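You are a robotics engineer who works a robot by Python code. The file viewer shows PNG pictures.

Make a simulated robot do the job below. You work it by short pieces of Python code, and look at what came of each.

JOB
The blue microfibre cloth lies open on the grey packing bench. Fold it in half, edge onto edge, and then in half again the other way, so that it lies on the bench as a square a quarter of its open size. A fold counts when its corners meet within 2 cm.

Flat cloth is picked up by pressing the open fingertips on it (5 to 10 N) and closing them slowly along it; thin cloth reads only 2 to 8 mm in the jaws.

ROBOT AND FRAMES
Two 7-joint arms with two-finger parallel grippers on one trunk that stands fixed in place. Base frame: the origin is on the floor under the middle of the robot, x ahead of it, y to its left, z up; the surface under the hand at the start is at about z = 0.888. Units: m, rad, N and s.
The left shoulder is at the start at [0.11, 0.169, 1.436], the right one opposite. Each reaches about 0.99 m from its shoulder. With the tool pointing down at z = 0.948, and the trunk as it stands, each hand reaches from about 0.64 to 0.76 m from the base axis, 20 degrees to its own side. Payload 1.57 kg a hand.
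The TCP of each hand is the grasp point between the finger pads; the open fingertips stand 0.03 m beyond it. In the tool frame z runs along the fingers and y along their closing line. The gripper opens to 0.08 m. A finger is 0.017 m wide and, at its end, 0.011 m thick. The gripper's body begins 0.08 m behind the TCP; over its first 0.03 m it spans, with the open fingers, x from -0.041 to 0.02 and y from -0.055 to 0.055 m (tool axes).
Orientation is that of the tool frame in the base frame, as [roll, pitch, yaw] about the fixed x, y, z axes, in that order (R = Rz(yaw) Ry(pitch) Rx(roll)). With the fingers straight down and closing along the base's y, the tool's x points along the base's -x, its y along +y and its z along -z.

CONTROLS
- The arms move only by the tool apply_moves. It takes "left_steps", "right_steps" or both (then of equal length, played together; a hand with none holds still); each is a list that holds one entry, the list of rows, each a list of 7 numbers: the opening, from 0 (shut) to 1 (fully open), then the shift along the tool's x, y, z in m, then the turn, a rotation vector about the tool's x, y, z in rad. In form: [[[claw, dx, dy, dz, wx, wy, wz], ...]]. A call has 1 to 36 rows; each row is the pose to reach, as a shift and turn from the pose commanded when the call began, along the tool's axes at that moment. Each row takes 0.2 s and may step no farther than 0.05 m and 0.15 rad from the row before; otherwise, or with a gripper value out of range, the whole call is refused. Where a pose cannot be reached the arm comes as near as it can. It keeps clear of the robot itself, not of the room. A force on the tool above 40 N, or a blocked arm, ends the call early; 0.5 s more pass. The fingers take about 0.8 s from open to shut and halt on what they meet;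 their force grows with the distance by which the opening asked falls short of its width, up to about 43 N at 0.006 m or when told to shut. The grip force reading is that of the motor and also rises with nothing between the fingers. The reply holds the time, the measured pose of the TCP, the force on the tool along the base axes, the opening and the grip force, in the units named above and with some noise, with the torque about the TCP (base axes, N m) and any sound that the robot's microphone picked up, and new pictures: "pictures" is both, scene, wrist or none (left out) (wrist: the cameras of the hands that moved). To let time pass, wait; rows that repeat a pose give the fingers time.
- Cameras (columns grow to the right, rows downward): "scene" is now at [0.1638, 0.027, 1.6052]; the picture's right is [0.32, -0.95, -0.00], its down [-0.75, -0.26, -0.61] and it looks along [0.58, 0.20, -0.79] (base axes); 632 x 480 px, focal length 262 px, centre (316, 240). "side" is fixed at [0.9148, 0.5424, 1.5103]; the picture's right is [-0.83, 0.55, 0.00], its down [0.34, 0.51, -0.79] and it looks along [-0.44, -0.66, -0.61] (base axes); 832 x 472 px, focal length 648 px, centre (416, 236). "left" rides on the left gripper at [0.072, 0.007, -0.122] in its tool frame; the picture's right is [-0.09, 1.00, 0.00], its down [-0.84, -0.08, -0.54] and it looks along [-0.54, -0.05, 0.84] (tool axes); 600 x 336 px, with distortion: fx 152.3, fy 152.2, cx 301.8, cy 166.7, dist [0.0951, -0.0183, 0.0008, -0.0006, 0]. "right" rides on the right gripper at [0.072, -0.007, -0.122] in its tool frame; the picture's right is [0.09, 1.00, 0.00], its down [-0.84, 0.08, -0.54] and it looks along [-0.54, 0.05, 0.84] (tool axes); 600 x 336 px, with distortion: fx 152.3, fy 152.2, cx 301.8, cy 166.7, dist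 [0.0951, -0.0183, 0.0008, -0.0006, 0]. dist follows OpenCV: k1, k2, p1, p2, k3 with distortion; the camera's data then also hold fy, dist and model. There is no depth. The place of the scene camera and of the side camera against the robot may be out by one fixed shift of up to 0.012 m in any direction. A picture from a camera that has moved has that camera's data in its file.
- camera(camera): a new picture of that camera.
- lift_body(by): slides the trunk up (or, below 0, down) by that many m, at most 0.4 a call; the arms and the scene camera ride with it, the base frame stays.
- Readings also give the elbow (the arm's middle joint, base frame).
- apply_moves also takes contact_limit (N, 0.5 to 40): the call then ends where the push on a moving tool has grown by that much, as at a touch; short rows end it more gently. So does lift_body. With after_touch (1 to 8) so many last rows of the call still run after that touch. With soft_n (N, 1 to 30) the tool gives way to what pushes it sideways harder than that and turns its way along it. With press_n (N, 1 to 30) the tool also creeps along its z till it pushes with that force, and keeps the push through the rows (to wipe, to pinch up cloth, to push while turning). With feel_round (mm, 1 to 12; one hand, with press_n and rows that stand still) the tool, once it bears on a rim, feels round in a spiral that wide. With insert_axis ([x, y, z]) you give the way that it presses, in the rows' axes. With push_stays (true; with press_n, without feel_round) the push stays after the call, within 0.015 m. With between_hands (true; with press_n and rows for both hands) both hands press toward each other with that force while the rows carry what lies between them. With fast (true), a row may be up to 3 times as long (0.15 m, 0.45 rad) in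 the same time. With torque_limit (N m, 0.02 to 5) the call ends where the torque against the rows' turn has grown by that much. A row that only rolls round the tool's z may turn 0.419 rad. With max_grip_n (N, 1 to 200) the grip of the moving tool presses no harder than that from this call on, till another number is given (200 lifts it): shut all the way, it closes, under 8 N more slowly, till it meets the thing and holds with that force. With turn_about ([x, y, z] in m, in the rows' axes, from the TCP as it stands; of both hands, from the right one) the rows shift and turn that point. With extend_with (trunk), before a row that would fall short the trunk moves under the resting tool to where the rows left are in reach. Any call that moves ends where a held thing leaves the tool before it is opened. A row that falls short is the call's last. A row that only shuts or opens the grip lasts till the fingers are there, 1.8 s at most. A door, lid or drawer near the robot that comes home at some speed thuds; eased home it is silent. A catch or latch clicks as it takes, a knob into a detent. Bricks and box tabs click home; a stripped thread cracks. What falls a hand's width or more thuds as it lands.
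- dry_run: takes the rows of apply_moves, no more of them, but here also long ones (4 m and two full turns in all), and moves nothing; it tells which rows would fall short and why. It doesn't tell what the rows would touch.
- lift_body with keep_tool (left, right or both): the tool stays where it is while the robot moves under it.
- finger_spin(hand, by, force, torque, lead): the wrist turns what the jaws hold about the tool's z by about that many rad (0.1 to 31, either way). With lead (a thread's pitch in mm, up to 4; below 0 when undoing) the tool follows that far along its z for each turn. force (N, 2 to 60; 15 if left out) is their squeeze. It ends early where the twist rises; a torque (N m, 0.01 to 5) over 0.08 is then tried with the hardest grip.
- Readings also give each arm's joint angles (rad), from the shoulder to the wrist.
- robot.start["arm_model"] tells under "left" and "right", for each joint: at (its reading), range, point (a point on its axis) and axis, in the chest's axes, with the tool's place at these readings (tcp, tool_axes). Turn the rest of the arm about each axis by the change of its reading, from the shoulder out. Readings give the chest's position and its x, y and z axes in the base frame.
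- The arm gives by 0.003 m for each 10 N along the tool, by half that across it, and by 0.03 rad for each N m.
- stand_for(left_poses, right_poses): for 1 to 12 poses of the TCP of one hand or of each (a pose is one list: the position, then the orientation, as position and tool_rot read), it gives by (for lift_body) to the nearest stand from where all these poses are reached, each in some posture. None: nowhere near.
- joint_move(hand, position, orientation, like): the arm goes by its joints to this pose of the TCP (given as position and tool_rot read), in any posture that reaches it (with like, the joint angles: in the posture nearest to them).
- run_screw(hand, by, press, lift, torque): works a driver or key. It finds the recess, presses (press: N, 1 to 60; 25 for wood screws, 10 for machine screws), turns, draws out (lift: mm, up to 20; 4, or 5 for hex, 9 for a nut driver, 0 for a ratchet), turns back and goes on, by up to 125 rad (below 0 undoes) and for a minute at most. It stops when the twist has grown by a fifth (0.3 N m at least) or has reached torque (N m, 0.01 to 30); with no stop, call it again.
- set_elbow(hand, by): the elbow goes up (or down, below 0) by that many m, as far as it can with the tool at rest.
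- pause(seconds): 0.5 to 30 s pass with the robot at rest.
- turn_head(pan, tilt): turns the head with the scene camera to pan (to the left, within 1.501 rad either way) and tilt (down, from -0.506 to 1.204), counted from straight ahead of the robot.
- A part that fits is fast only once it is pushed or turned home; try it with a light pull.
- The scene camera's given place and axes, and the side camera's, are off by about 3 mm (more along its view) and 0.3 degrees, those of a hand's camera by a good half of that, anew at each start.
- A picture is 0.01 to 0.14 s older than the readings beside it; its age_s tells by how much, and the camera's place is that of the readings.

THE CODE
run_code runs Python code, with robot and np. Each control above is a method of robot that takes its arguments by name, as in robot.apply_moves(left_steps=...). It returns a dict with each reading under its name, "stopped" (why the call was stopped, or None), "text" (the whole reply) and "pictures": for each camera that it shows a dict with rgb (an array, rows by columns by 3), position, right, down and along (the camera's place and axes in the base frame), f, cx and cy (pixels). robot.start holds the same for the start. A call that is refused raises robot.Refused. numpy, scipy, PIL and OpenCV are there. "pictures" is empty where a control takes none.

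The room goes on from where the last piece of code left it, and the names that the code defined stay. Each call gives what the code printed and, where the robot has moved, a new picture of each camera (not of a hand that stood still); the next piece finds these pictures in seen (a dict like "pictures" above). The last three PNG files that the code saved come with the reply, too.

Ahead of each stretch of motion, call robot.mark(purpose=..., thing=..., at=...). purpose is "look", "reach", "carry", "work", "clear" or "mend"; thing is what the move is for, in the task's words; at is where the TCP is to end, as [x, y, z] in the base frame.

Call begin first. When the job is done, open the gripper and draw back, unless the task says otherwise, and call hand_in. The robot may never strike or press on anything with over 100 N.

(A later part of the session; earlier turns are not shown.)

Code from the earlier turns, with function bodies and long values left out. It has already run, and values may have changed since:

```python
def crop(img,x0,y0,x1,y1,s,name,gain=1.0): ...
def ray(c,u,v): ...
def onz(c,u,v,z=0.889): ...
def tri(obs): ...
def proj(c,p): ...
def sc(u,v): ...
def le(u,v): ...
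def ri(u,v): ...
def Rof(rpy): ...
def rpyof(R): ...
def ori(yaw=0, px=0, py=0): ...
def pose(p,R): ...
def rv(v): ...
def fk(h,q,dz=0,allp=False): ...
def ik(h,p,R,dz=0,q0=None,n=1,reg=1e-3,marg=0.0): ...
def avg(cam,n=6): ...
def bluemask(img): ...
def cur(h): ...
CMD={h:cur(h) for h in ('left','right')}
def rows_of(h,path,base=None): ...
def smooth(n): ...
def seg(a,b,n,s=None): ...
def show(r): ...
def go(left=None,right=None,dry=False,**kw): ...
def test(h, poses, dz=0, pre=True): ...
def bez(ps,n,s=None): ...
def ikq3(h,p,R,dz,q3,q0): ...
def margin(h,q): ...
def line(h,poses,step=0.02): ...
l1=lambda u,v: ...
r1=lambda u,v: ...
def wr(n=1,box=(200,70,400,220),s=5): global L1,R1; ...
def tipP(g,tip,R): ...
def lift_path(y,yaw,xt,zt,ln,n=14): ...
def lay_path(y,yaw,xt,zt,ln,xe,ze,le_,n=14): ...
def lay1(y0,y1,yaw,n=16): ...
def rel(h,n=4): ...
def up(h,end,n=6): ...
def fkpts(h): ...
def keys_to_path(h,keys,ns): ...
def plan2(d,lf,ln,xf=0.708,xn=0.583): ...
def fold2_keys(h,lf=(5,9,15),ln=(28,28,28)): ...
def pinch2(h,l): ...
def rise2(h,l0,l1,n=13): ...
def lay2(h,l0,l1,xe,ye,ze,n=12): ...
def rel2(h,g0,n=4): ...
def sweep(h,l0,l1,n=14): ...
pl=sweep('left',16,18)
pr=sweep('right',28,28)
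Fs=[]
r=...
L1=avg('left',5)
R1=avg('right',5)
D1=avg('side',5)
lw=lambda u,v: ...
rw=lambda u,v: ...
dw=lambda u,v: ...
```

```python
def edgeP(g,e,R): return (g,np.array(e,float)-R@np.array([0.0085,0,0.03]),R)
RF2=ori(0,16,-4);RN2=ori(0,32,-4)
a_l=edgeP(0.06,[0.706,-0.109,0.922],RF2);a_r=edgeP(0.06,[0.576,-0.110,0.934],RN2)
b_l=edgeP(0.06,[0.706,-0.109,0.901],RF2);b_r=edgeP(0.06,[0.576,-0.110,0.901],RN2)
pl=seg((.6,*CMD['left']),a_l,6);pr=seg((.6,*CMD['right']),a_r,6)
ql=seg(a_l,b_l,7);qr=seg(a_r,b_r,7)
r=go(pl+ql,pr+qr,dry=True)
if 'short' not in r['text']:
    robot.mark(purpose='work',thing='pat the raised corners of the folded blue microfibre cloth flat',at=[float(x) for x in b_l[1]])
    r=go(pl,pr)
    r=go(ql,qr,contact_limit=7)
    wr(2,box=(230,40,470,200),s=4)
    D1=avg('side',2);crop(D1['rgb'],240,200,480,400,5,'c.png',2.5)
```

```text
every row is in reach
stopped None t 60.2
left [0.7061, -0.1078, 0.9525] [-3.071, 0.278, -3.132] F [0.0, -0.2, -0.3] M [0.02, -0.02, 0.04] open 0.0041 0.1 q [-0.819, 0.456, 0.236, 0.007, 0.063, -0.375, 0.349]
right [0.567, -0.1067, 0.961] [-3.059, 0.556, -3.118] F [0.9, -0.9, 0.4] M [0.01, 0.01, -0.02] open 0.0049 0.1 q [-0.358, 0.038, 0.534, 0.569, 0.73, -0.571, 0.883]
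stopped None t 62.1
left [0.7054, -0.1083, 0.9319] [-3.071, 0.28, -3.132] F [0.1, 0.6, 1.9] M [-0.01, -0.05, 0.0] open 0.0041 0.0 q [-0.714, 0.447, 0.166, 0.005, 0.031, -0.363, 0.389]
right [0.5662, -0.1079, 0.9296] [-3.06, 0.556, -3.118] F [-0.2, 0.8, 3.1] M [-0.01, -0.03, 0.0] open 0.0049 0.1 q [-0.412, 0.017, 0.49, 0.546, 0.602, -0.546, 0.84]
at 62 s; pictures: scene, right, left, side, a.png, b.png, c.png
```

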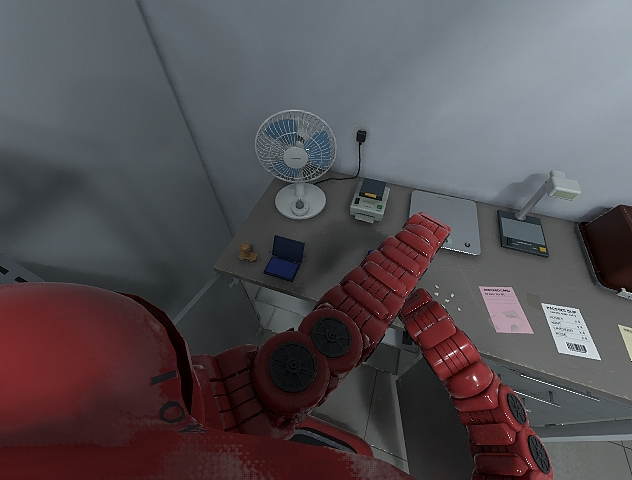

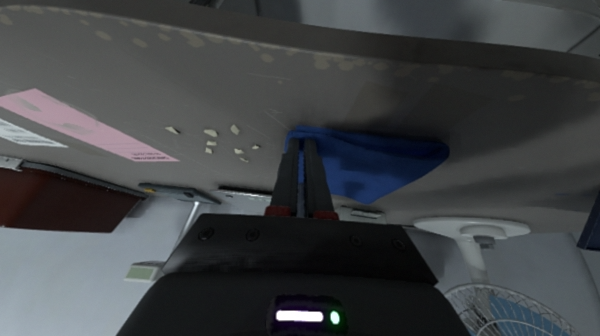

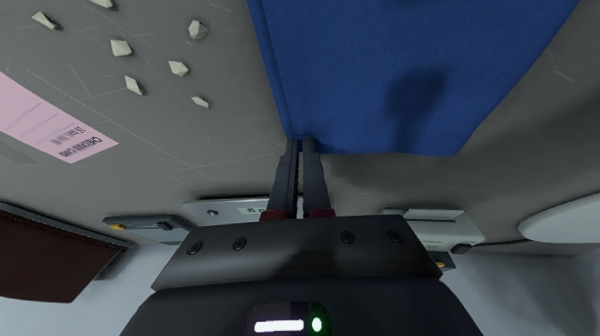

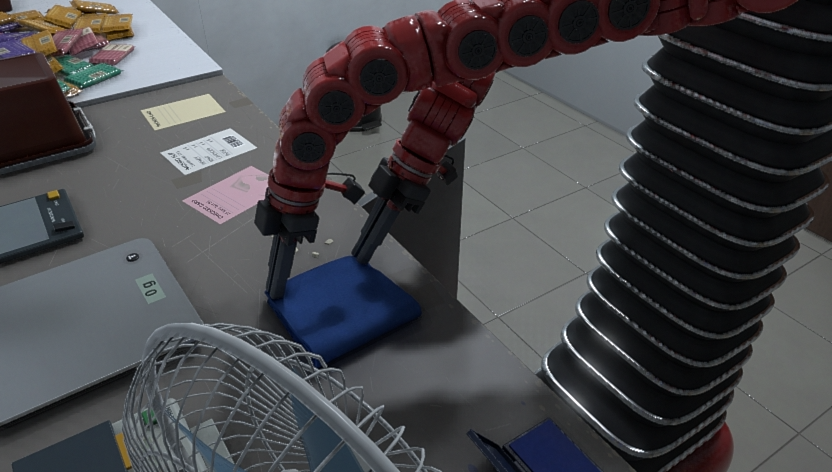

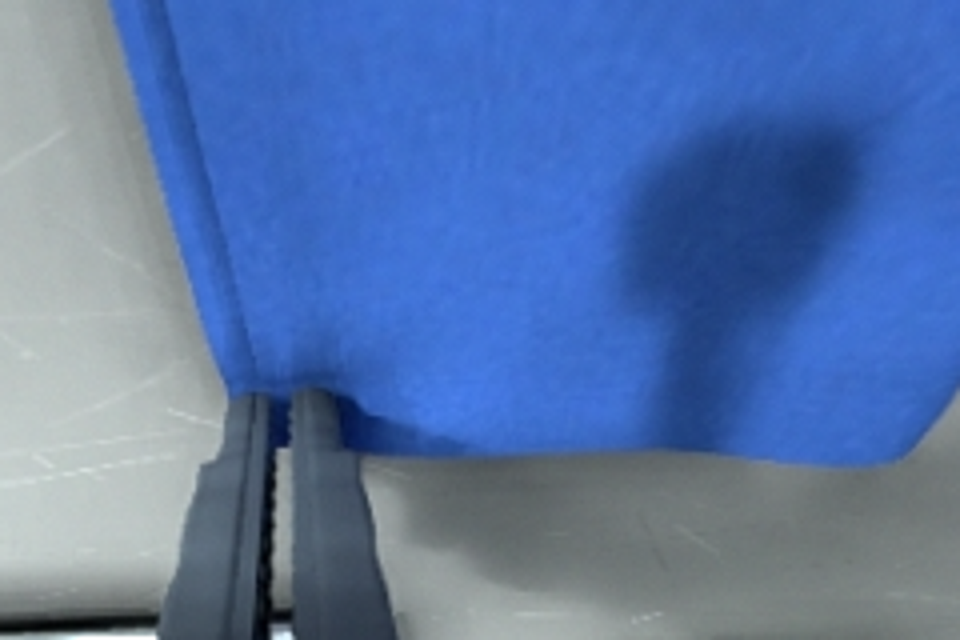

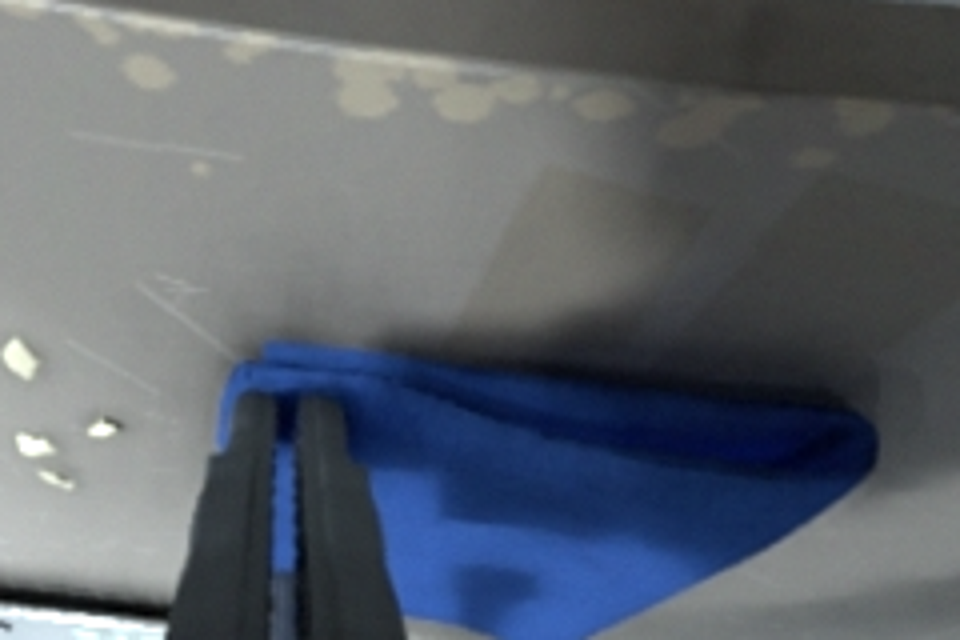

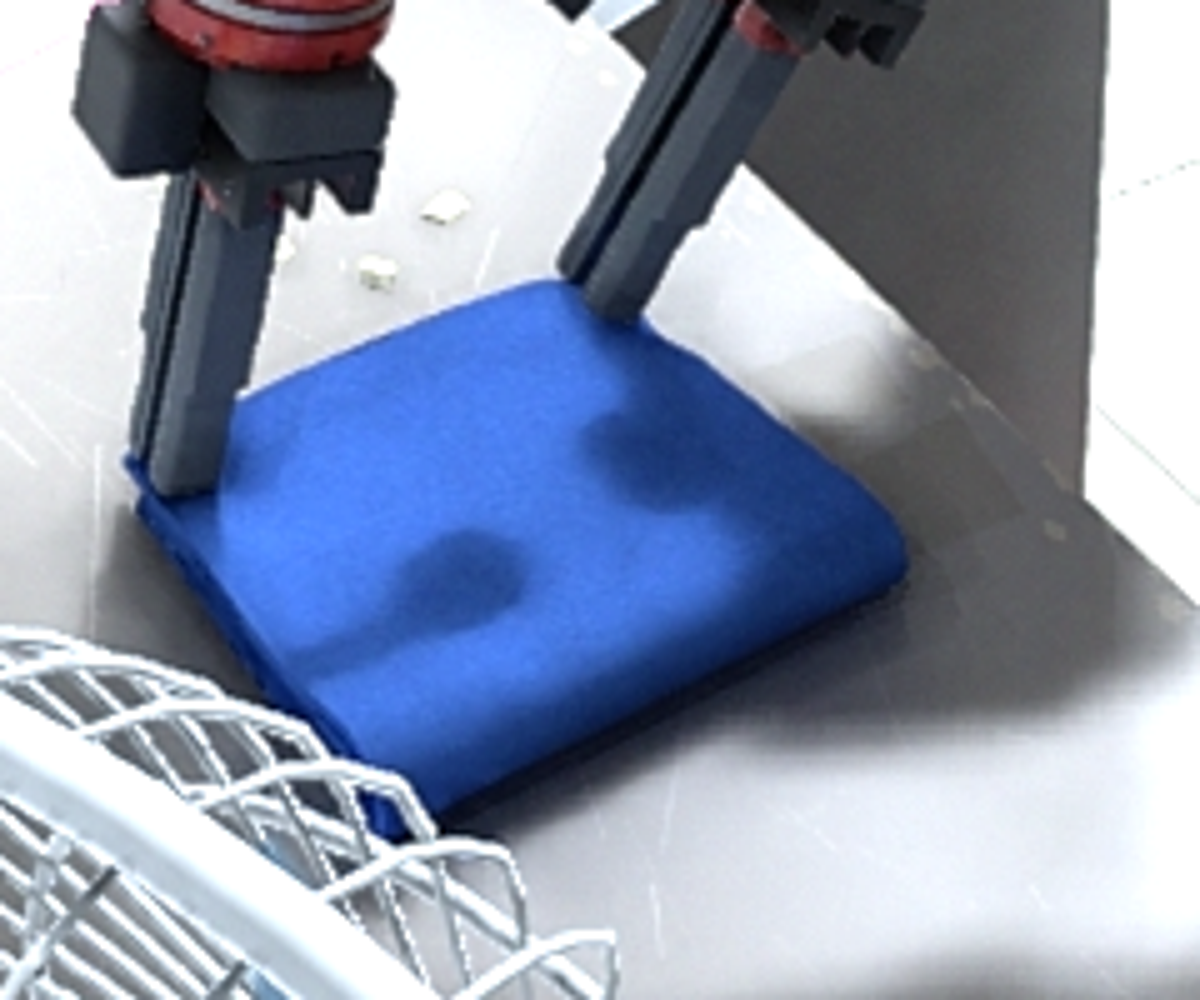

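```python
def lift3(h,dx,dy,dz,n=8):
    p,R=CMD[h];ps=bez([p,p+[0,0,0.05],p+[dx,dy,dz]],n)
    return [(g,q,R) for g,q in zip([0.06,0.06,0.06,0.25,0.45,0.65,0.85,1],ps)]
pl=lift3('left',0,0.02,0.08);pr=lift3('right',0,-0.03,0.08)
r=go(pl,pr,dry=True)
if 'short' not in r['text']:
    robot.mark(purpose='clear',thing='the folded blue microfibre cloth',at=[float(x) for x in pl[-1][1]])
    r=go(pl,pr)
    L1=avg('left',5);R1=avg('right',5);D1=avg('side',5)
    crop(L1['rgb'],260,85,330,135,14,'a.png',2.5);crop(R1['rgb'],295,70,385,175,9,'b.png',2.5);crop(D1['rgb'],250,230,390,340,9,'c.png',2.8)
```

```text
every row is in reach
stopped None t 64.3
left [0.7071, -0.0881, 1.0113] [-3.069, 0.277, -3.137] F [-0.7, 0.2, 0.4] M [0.05, 0.0, 0.03] open 0.0798 0.1 q [-1.028, 0.461, 0.405, 0.047, 0.143, -0.445, 0.232]
right [0.566, -0.138, 1.0079] [-3.068, 0.556, -3.12] F [-0.7, 0.0, -0.2] M [0.0, -0.02, 0.04] open 0.08 0.0 q [-0.117, 0.079, 0.494, 0.618, 0.852, -0.625, 0.791]
at 64 s; pictures: scene, right, left, side, a.png, b.png, c.png
```

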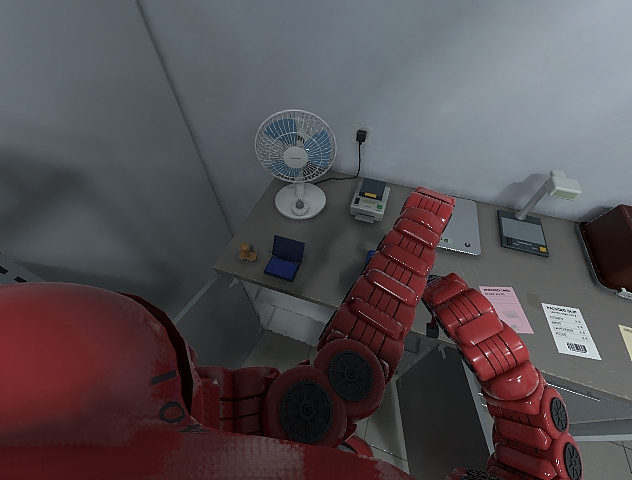

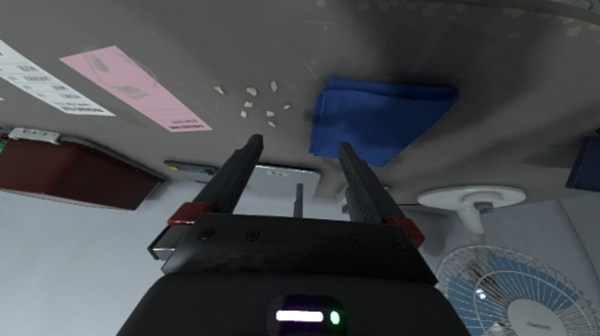

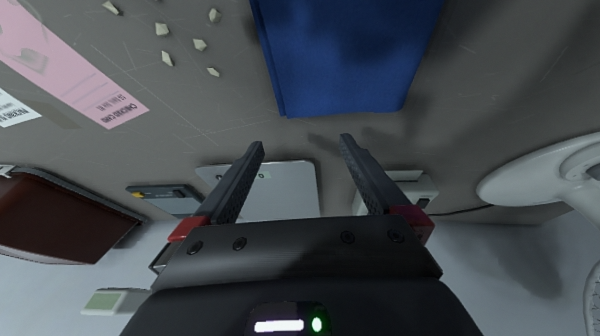

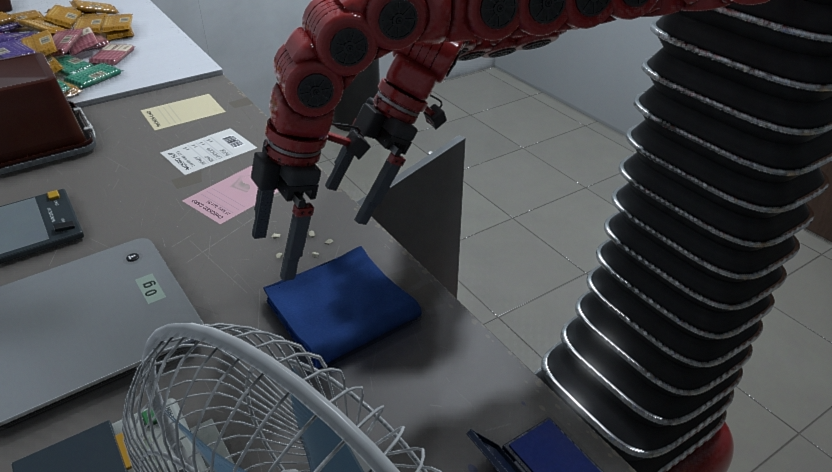

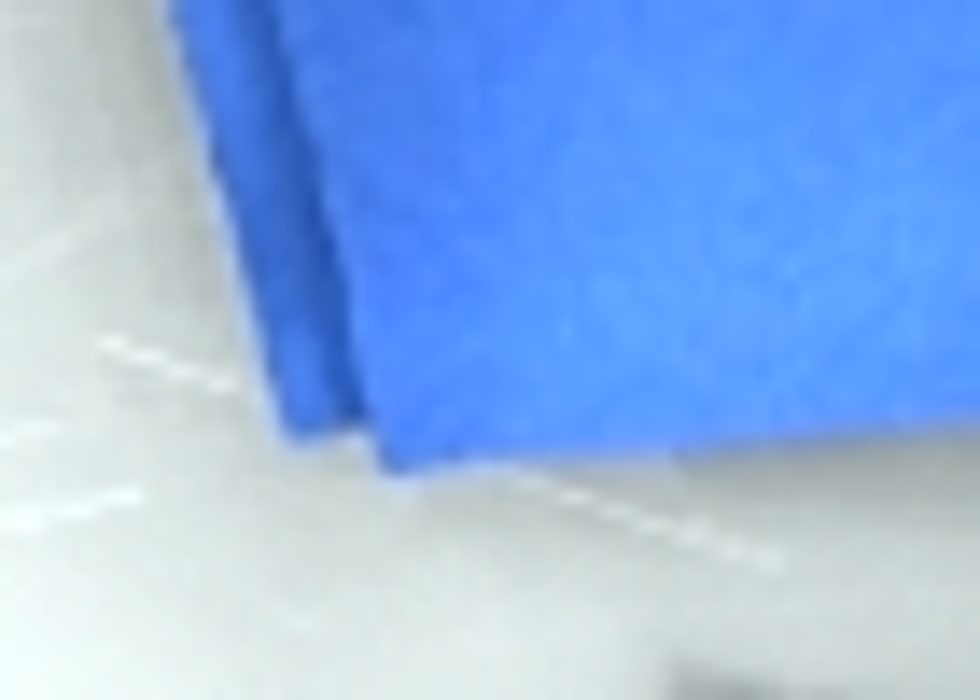

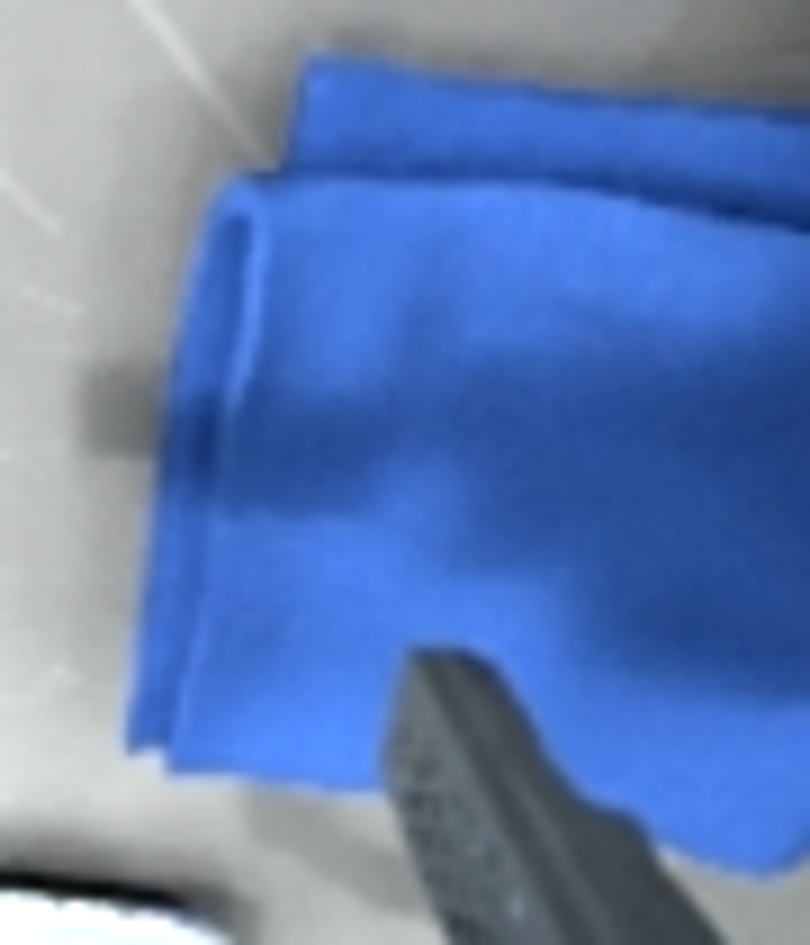

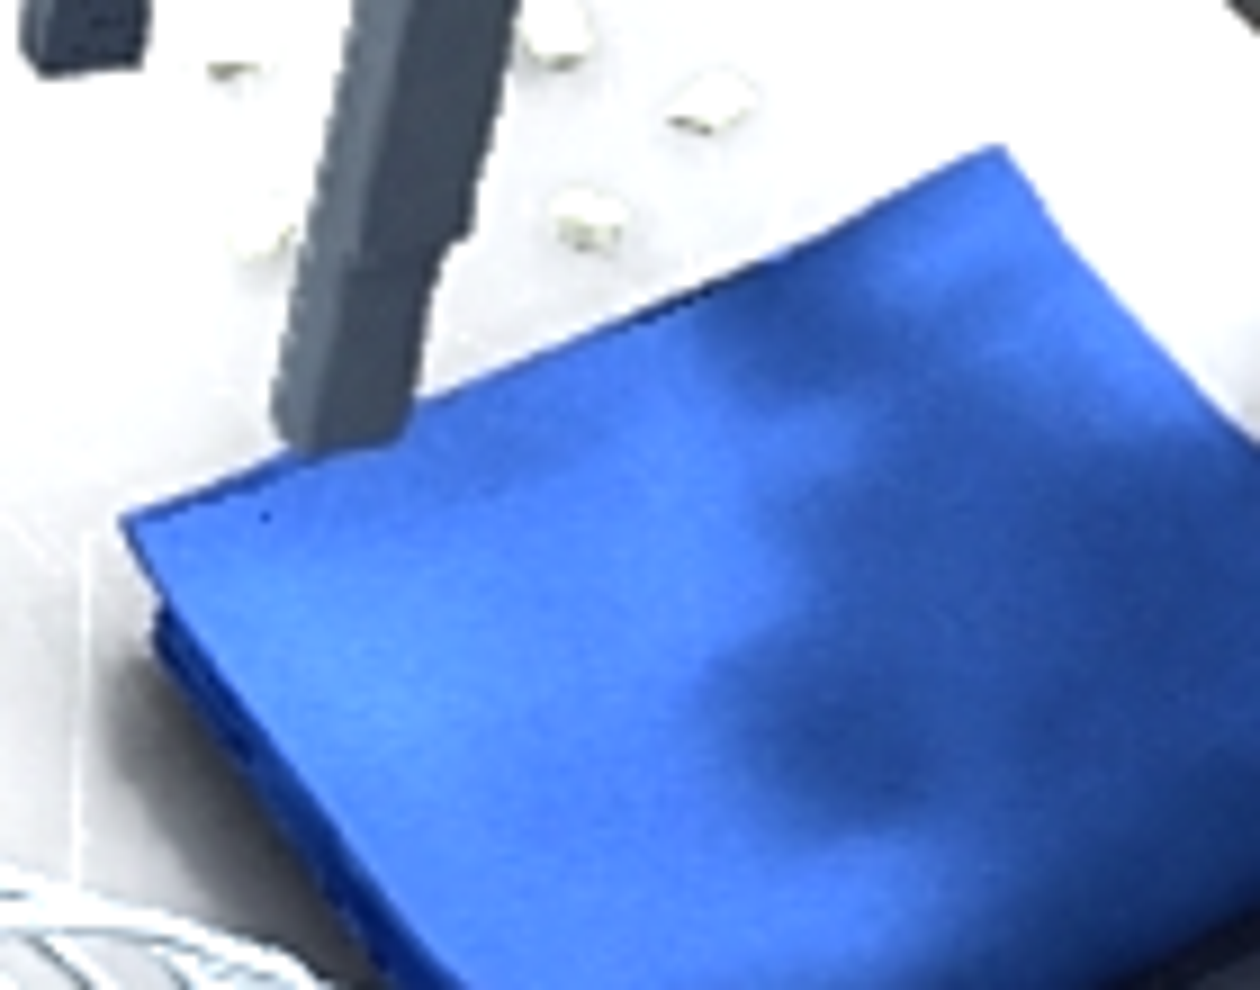

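```python
lw=lambda u,v:(L1,260+u/14-.5,85+v/14-.5)
rw=lambda u,v:(R1,295+u/9-.5,70+v/9-.5)
dw=lambda u,v:(D1,250+u/9-.5,230+v/9-.5)
print('3rd layer far',tri([lw(287,442),rw(127,752)]),tri([lw(287,442),dw(118,520)]))
print('top layer far',tri([lw(385,476),rw(165,773)]))
print('near top',tri([rw(236,185),dw(1000,147)]))
print('near low',onz(*rw(310,55),z=.893))
print('bend near',onz(R1,458,93,.903),'bend far',onz(L1,402,108,.905),onz(D1,421,311,.90),onz(D1,322,364,.90))
crop(D1['rgb'],255,270,335,375,10,'c.png',3.5)
```

```text
3rd layer far (array([ 0.7225, -0.1262,  0.9068]), [0.0016, 0.0016]) (array([ 0.7228, -0.1263,  0.9097]), [0.0032, 0.0032])
top layer far (array([ 0.7257, -0.1163,  0.9092]), [0.0019, 0.0019])
near top (array([ 0.5681, -0.1294,  0.9143]), [0.0012, 0.0012])
near low [ 0.5636 -0.1208  0.893 ]
bend near [0.5625 0.0228 0.903 ] bend far [0.7257 0.0422 0.905 ] [0.5623 0.0207 0.9   ] [0.7156 0.031  0.9   ]
at 64 s; pictures: c.png
```

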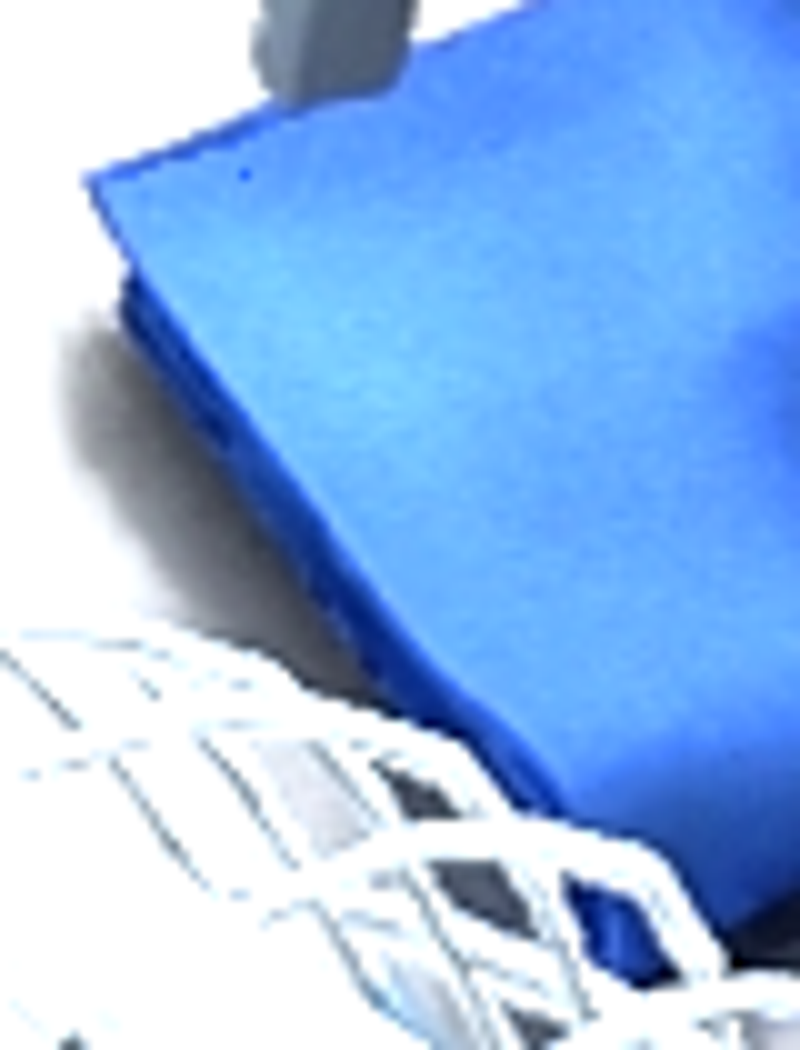

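```python
pl=seg((1,*CMD['left']),(1,np.array([0.68,0.14,1.08]),ori(0,5,0)),8)
pr=seg((1,*CMD['right']),(1,np.array([0.60,-0.24,1.08]),ori(0,30,0)),8)
r=go(pl,pr,dry=True)
if 'short' not in r['text']:
    robot.mark(purpose='clear',thing='the folded blue microfibre cloth',at=[0.68,0.14,1.08])
    r=go(pl,pr)
    S1=avg('scene',3);crop(S1['rgb'],230,170,510,340,4,'a.png',1.7)
```

```text
every row is in reach
stopped None t 66.4
left [0.6784, 0.1379, 1.0789] [3.139, 0.088, 3.138] F [-1.1, -0.2, -0.6] M [0.0, 0.01, -0.05] open 0.0798 0.0 q [-0.915, 0.449, 0.592, 0.12, 0.241, -0.623, -0.169]
right [0.5975, -0.2417, 1.0787] [3.138, 0.522, 3.137] F [-0.1, 0.2, -0.2] M [0.02, -0.02, -0.04] open 0.08 0.2 q [0.162, 0.173, 0.496, 0.571, 1.176, -0.628, 0.508]
at 66 s; pictures: scene, right, left, side, a.png
```

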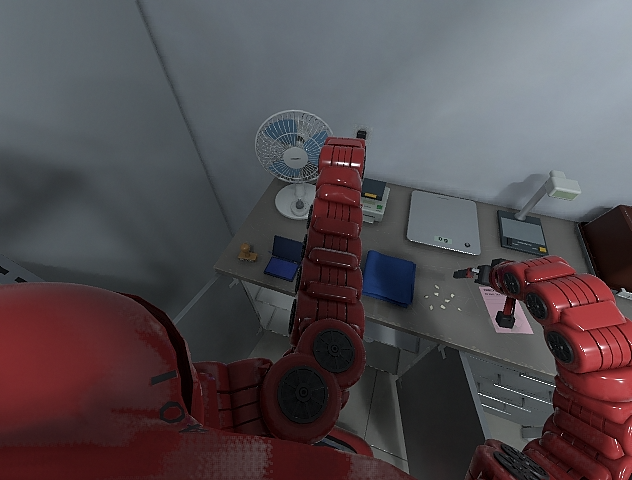

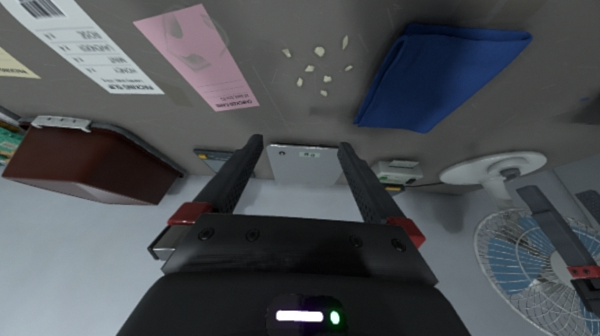

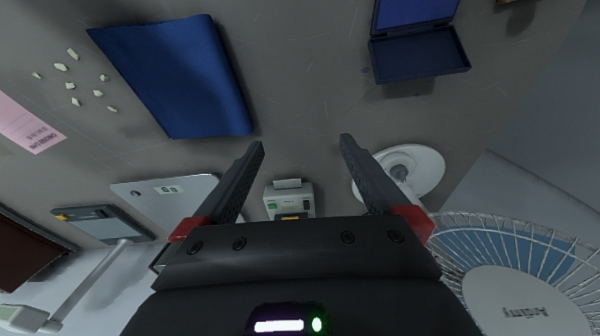

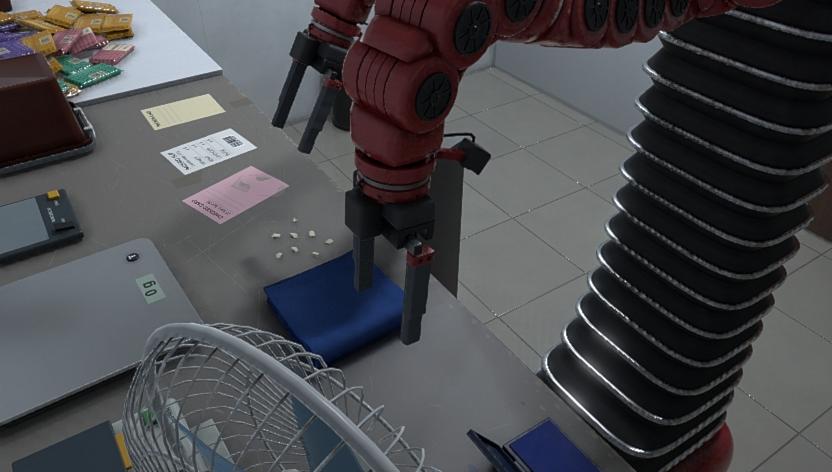

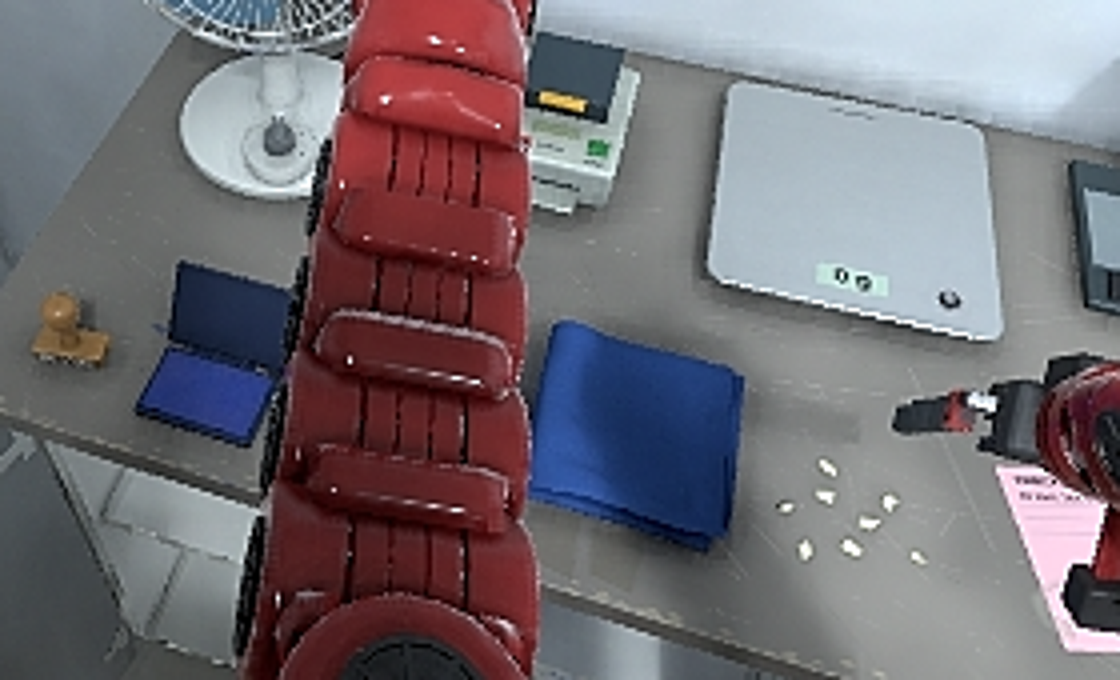

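Request:
hand_in()

```text
Handed in.
```

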